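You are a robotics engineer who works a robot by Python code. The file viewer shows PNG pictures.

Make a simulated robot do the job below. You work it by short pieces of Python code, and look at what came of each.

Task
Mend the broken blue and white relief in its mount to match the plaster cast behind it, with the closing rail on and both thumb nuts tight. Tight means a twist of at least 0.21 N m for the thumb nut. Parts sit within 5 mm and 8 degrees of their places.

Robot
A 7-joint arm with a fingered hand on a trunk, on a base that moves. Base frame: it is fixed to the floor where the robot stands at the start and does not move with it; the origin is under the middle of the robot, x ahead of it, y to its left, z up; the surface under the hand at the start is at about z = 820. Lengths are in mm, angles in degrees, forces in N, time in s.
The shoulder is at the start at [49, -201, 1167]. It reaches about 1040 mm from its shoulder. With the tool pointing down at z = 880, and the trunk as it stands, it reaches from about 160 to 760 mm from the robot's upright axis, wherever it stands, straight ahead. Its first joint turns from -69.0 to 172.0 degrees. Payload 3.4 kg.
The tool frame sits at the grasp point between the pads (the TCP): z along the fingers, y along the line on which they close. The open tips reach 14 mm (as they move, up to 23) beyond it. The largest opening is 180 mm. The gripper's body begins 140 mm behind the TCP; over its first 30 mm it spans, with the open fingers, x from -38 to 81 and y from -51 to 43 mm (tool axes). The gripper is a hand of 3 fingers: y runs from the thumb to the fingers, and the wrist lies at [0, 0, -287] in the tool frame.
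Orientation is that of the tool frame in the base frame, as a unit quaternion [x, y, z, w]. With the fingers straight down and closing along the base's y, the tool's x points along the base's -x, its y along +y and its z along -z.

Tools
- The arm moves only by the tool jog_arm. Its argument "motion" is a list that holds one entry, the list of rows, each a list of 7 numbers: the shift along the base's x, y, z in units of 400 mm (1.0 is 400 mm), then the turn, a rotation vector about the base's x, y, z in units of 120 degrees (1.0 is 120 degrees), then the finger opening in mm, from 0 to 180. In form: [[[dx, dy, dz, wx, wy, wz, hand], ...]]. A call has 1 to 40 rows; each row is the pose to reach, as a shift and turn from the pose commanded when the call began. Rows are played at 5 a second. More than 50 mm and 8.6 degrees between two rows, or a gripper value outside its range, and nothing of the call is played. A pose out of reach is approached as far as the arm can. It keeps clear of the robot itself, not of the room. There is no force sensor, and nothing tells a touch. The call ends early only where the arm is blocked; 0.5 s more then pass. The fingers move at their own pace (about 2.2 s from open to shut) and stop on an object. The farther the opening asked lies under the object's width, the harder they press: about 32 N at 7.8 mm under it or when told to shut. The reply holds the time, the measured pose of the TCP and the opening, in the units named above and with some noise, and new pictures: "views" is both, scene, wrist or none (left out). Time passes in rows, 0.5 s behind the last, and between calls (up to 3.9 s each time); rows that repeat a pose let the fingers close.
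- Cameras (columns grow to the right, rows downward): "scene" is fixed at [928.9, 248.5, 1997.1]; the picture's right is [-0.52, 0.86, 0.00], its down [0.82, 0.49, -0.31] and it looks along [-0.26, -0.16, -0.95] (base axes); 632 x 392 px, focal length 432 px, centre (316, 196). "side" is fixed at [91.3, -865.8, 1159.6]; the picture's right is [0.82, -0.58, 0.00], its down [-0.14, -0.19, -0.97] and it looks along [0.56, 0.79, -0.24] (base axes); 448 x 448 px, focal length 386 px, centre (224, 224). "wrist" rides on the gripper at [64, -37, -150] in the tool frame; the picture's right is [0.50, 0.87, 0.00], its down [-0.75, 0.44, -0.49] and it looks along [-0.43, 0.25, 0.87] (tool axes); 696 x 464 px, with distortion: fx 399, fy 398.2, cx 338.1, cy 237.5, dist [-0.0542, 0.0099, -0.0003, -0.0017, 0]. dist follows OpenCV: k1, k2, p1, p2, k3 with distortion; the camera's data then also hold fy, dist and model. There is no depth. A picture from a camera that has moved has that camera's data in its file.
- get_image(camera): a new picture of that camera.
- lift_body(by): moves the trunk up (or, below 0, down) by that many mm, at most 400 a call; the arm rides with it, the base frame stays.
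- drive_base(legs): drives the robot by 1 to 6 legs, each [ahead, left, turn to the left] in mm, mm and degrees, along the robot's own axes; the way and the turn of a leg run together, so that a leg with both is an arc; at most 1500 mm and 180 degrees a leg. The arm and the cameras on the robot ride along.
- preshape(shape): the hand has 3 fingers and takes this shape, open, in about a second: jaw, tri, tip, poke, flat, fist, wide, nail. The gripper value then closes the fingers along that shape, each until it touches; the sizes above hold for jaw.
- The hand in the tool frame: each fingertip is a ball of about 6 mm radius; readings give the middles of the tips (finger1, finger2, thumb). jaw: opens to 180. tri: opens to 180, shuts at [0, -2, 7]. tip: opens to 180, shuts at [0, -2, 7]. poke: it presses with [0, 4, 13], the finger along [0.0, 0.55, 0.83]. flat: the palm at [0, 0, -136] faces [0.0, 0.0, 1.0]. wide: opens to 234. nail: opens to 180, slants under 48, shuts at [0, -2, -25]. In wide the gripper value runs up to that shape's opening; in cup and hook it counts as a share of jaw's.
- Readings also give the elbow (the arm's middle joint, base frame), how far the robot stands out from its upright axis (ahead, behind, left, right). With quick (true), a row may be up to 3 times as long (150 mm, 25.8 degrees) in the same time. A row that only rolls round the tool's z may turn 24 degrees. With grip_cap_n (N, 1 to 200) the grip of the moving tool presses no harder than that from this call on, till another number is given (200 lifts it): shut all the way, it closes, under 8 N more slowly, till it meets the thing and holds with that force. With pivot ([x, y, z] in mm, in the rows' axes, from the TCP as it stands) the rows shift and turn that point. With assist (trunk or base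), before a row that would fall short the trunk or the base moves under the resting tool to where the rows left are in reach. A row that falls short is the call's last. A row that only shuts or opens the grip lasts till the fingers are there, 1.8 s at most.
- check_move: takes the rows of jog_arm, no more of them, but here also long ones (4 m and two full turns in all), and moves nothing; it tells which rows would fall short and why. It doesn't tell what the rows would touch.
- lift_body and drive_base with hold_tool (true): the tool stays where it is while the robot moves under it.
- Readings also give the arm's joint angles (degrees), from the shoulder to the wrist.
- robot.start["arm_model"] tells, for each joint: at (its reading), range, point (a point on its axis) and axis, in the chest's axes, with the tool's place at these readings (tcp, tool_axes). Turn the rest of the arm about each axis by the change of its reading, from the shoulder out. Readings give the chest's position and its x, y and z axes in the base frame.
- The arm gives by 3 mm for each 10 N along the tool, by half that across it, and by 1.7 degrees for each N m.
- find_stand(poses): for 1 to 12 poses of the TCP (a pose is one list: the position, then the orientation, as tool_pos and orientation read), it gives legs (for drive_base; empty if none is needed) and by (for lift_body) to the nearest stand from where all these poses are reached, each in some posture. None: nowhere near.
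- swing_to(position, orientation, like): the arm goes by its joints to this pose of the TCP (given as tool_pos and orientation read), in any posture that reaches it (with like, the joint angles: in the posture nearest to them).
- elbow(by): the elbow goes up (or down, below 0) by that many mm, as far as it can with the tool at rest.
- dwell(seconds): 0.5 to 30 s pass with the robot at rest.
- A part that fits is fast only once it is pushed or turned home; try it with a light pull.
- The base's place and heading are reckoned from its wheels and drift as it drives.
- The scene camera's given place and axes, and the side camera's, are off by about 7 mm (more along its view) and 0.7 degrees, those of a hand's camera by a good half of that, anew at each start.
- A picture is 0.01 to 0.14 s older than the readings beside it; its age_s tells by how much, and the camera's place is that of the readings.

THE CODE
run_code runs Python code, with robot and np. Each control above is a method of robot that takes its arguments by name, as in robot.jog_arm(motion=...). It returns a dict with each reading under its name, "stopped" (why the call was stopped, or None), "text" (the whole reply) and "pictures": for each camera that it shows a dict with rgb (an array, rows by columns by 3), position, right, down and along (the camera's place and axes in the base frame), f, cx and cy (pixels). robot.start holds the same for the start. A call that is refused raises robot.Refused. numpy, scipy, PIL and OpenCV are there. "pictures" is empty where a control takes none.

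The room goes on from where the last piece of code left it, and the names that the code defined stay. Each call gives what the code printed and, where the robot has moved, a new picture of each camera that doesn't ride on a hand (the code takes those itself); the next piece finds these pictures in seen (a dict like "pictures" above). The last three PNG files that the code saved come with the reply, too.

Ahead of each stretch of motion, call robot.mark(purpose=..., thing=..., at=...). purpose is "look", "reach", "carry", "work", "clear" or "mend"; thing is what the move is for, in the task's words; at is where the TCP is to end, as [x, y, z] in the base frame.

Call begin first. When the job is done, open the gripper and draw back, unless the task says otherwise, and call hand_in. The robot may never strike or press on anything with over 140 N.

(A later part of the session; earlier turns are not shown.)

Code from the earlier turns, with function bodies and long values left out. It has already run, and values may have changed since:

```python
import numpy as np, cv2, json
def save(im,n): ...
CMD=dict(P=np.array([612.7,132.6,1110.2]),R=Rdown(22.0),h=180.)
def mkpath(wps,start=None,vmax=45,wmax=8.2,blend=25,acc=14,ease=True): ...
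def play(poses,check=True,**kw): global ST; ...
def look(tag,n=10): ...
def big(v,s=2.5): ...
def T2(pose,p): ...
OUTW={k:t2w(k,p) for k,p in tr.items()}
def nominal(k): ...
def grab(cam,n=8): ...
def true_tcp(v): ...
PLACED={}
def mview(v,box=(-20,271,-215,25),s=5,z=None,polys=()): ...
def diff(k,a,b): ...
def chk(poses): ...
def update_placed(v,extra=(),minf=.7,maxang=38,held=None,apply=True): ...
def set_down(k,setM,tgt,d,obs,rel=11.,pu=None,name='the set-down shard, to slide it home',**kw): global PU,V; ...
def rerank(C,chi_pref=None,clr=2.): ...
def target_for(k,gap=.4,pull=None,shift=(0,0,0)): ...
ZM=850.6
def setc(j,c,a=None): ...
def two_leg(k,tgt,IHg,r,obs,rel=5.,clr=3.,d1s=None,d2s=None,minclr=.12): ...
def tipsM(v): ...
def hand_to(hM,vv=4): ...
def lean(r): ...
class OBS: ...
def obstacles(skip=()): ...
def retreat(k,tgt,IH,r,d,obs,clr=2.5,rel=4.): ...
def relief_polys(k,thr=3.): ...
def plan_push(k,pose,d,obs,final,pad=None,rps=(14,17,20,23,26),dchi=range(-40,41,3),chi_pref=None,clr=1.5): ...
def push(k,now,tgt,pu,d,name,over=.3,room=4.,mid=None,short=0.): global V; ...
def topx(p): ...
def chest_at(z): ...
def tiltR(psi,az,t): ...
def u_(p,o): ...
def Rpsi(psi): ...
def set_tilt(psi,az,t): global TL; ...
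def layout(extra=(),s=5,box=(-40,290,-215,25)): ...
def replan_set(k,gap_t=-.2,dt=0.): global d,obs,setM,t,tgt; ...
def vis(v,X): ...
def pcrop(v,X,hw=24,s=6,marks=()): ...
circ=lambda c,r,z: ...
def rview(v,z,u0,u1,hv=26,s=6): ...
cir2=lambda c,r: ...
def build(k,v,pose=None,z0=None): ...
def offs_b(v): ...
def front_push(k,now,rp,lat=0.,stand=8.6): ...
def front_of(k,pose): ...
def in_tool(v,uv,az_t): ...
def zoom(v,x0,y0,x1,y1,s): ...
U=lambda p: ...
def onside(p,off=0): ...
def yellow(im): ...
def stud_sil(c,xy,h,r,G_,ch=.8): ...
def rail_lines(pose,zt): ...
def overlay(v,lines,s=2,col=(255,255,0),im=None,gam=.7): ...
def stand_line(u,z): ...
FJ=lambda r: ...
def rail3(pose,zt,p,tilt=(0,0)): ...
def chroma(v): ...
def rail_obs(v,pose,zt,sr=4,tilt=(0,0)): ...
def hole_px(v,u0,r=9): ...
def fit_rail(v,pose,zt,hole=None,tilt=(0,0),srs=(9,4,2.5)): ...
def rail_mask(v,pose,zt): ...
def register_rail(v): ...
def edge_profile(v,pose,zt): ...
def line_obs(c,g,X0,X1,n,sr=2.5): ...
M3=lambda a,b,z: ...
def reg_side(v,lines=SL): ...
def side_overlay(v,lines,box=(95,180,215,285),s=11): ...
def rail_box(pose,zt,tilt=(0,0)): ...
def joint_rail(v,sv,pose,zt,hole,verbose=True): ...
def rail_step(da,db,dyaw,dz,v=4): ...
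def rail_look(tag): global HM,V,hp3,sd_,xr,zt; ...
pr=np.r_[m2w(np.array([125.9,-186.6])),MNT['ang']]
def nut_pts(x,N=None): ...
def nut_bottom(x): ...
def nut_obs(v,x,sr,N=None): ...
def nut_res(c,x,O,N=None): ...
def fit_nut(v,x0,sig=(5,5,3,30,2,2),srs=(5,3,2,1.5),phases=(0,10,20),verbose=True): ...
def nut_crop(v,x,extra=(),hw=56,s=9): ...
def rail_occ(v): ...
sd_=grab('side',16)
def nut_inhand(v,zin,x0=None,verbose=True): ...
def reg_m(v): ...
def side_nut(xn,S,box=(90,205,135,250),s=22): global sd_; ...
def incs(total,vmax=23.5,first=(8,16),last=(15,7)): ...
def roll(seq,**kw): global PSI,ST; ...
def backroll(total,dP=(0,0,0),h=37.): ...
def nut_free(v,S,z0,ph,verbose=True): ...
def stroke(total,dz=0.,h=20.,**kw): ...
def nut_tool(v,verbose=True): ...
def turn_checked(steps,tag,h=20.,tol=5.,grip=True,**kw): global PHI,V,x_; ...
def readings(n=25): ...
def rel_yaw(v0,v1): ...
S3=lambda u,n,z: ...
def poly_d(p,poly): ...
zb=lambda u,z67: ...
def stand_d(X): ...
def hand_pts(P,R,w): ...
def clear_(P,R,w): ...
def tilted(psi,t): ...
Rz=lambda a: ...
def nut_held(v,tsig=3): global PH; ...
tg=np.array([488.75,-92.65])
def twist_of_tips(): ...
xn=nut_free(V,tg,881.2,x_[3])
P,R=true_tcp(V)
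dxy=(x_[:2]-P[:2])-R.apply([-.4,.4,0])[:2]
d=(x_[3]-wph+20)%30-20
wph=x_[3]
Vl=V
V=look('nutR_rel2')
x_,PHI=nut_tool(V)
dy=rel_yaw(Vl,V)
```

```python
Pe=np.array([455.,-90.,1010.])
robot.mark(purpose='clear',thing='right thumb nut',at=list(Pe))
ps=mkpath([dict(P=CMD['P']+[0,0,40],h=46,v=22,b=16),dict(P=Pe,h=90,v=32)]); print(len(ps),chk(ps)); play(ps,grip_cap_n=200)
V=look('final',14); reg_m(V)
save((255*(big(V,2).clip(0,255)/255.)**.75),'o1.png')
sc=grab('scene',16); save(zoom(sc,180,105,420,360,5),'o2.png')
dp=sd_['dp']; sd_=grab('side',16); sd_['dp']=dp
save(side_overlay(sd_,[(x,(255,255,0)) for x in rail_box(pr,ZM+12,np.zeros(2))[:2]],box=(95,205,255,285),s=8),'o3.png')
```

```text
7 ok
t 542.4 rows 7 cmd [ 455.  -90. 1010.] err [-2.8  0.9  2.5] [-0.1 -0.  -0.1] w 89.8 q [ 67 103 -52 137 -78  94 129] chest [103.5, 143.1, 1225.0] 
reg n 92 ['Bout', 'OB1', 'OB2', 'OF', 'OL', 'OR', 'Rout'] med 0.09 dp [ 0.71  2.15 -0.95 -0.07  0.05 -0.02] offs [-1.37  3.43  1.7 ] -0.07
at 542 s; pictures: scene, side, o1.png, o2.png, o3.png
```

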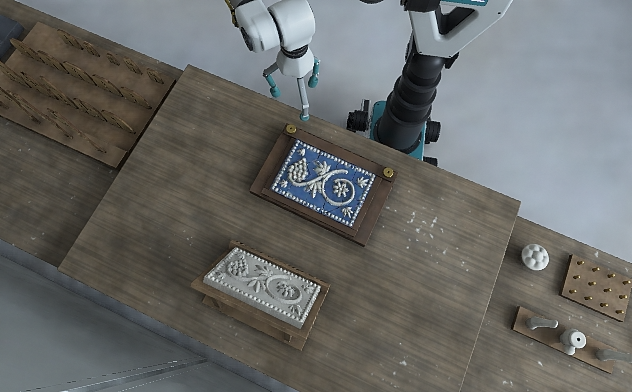

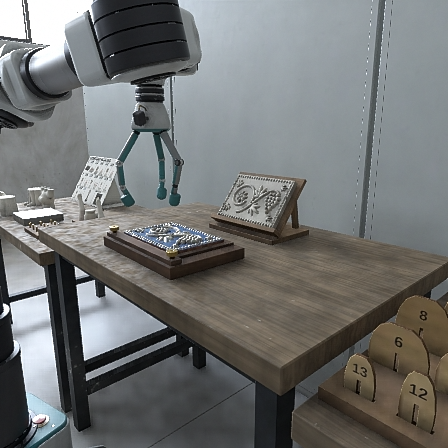

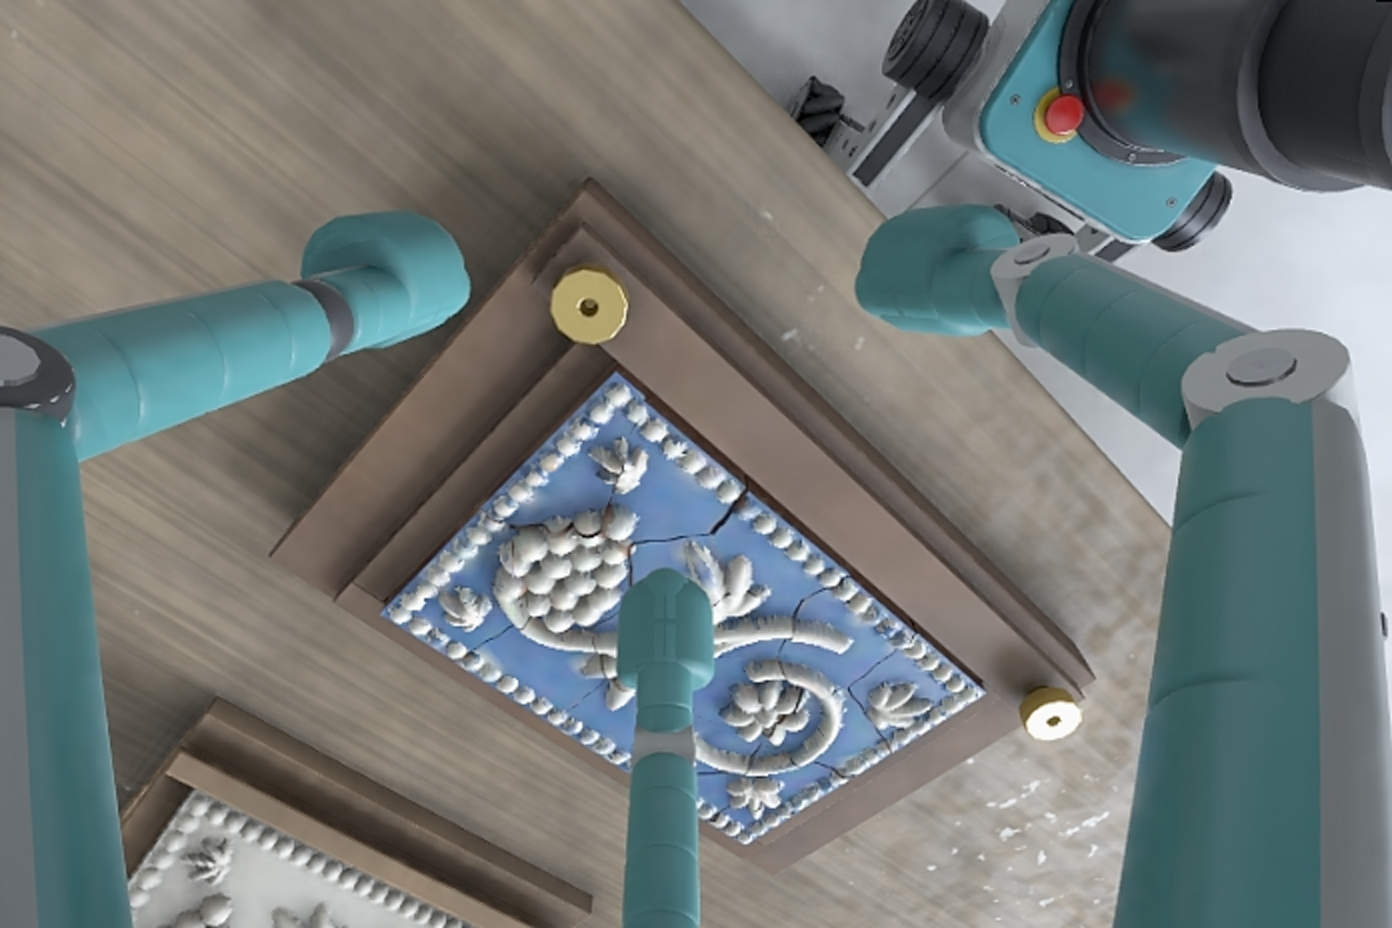

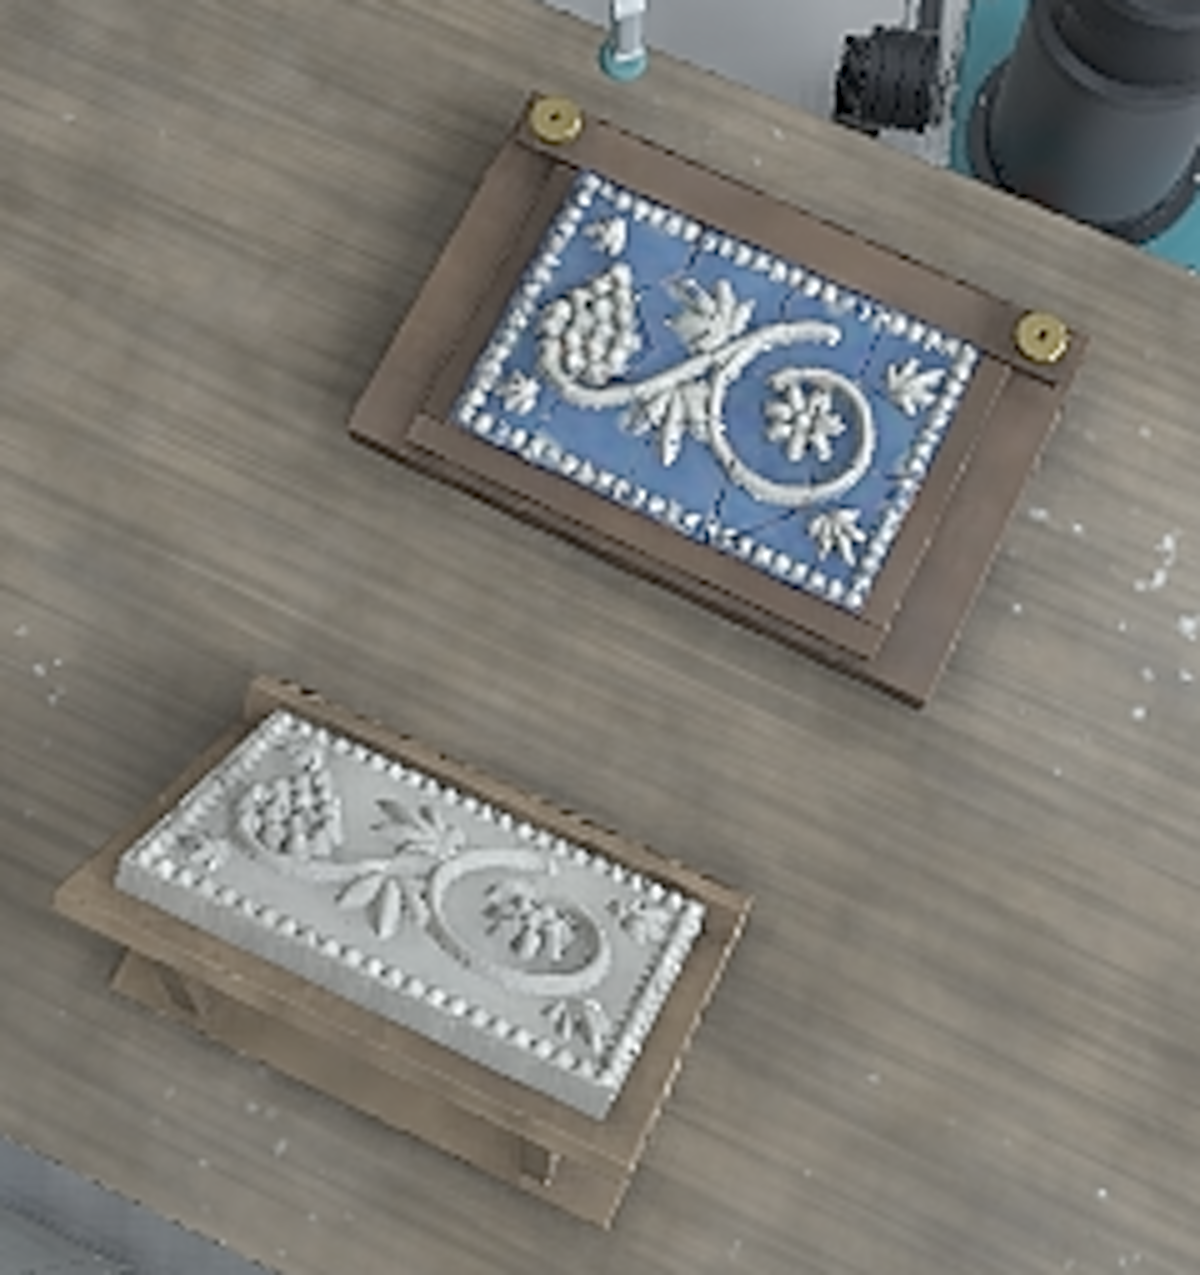

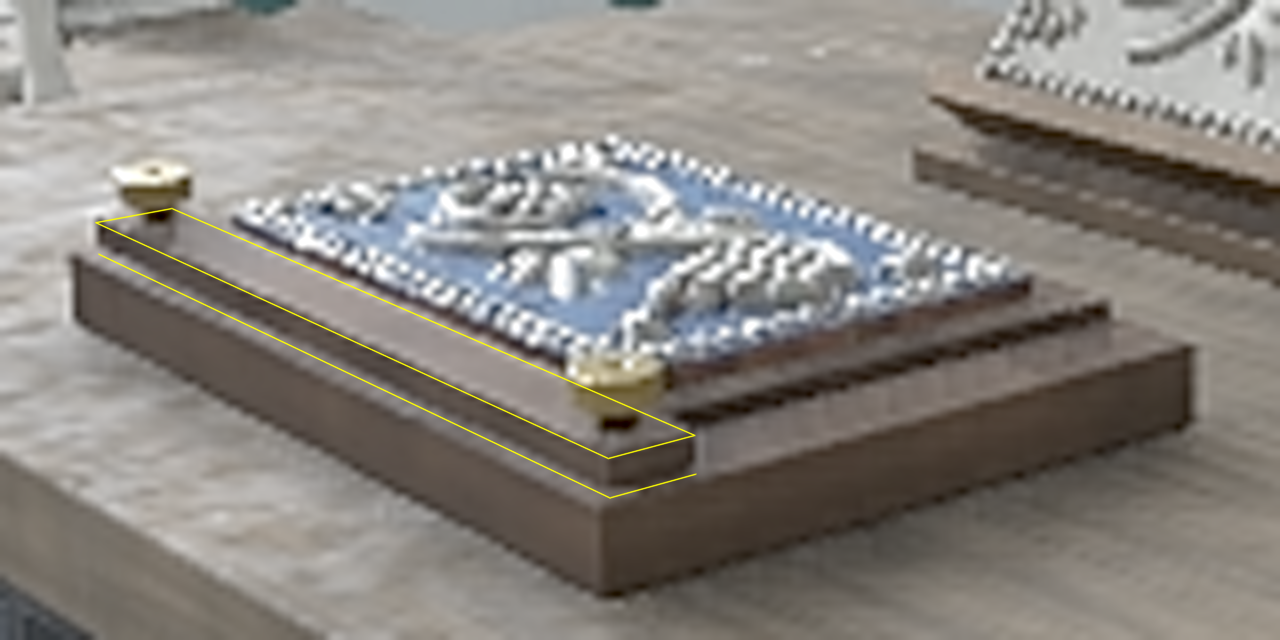

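```python
update_placed(V,minf=.45,maxang=50,apply=False)
print({j:np.round(diff(j,PLACED[j],nominal(j)),1).tolist() for j in sorted(PLACED)},len(PLACED))
save(mview(V,box=(-55,306,-215,40),s=4,polys=[(T2(PLACED[j],OUTW[j]),(255,255,0)) for j in PLACED]),'o1.png')
for S in([461.4,209.6],tg):
    try: nut_free(V,np.array(S),881,20.)
    except Exception as e: print(e)
```

```text
placed moved {'L': [-0.14, 1.56, -0.01], 'J': [-0.69, 1.19, -0.04], 'D': [-1.94, 1.14, -0.07], 'N': [-3.5, 0.48, 1.58], 'C': [-0.58, 1.27, -0.77], 'R': [-0.71, 1.46, -4.26], 'K': [-1.43, 3.43, 1.43], 'O': [-1.14, 1.7, 4.73], 'B': [-0.17, 1.79, 0.13], 'M': [-0.97, 0.33, 0.24], 'A': [-1.01, 0.42, 0.87], 'G': [-1.44, 0.43, 0.82], 'Q': [-0.16, 0.5, 0.24], 'H': [-0.66, 0.61, -0.16]}
{'A': [1.5, 1.2, -0.4], 'B': [-0.1, 1.0, 1.5], 'C': [-1.2, 1.4, 2.4], 'D': [1.7, 1.2, -0.7], 'E': [-0.7, 0.4, 0.8], 'F': [-0.7, 0.7, -1.0], 'G': [-1.0, 2.1, 0.6], 'H': [-0.7, 1.7, 1.9], 'I': [0.4, 1.3, 1.9], 'J': [0.4, 0.7, 0.5], 'K': [-0.3, 0.5, 3.1], 'L': [0.5, -0.2, 0.8], 'M': [-0.9, 1.4, 0.3], 'N': [0.2, 0.9, 1.6], 'O': [-1.5, -0.2, 0.1], 'P': [-1.0, -0.4, 0.2], 'Q': [0.7, 2.3, 0.7], 'R': [1.8, 1.2, 1.4]} 18
nut [4.6128e+02 2.0965e+02 8.8156e+02 1.8280e+01 4.0000e-02 4.0000e-01] n 34 med 0.06 sd [0.12 0.25 0.23 2.6  0.67 0.76]
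in tool [-103.29  278.33  128.83] phase in hand 29.4 hole px [526.45 360.45] bottom over rail 0.66
nut [ 4.8885e+02 -9.2390e+01  8.8154e+02  2.2850e+01  2.1000e-01 -4.5000e-01] n 28 med 0.06 sd [0.2  0.13 0.64 2.41 0.93 0.9 ]
in tool [-31.39 -16.31 130.24] phase in hand 3.9 hole px [293.98 153.51] bottom over rail 0.64
at 542 s; pictures: o1.png
```

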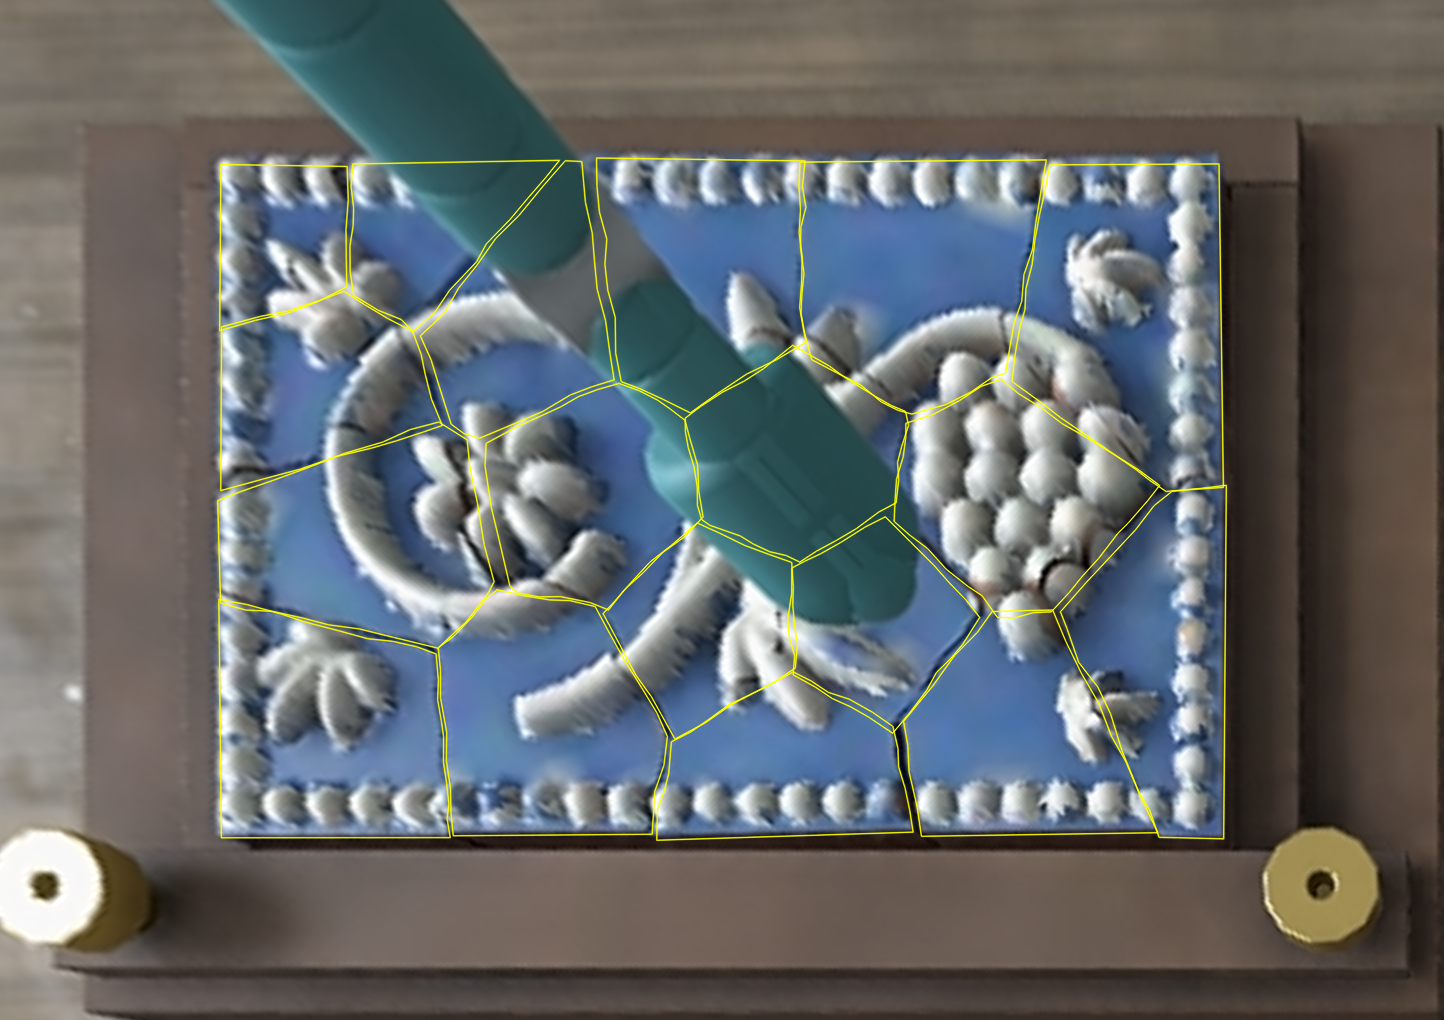

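Request:
hand_in()

```text
Handed in.
```

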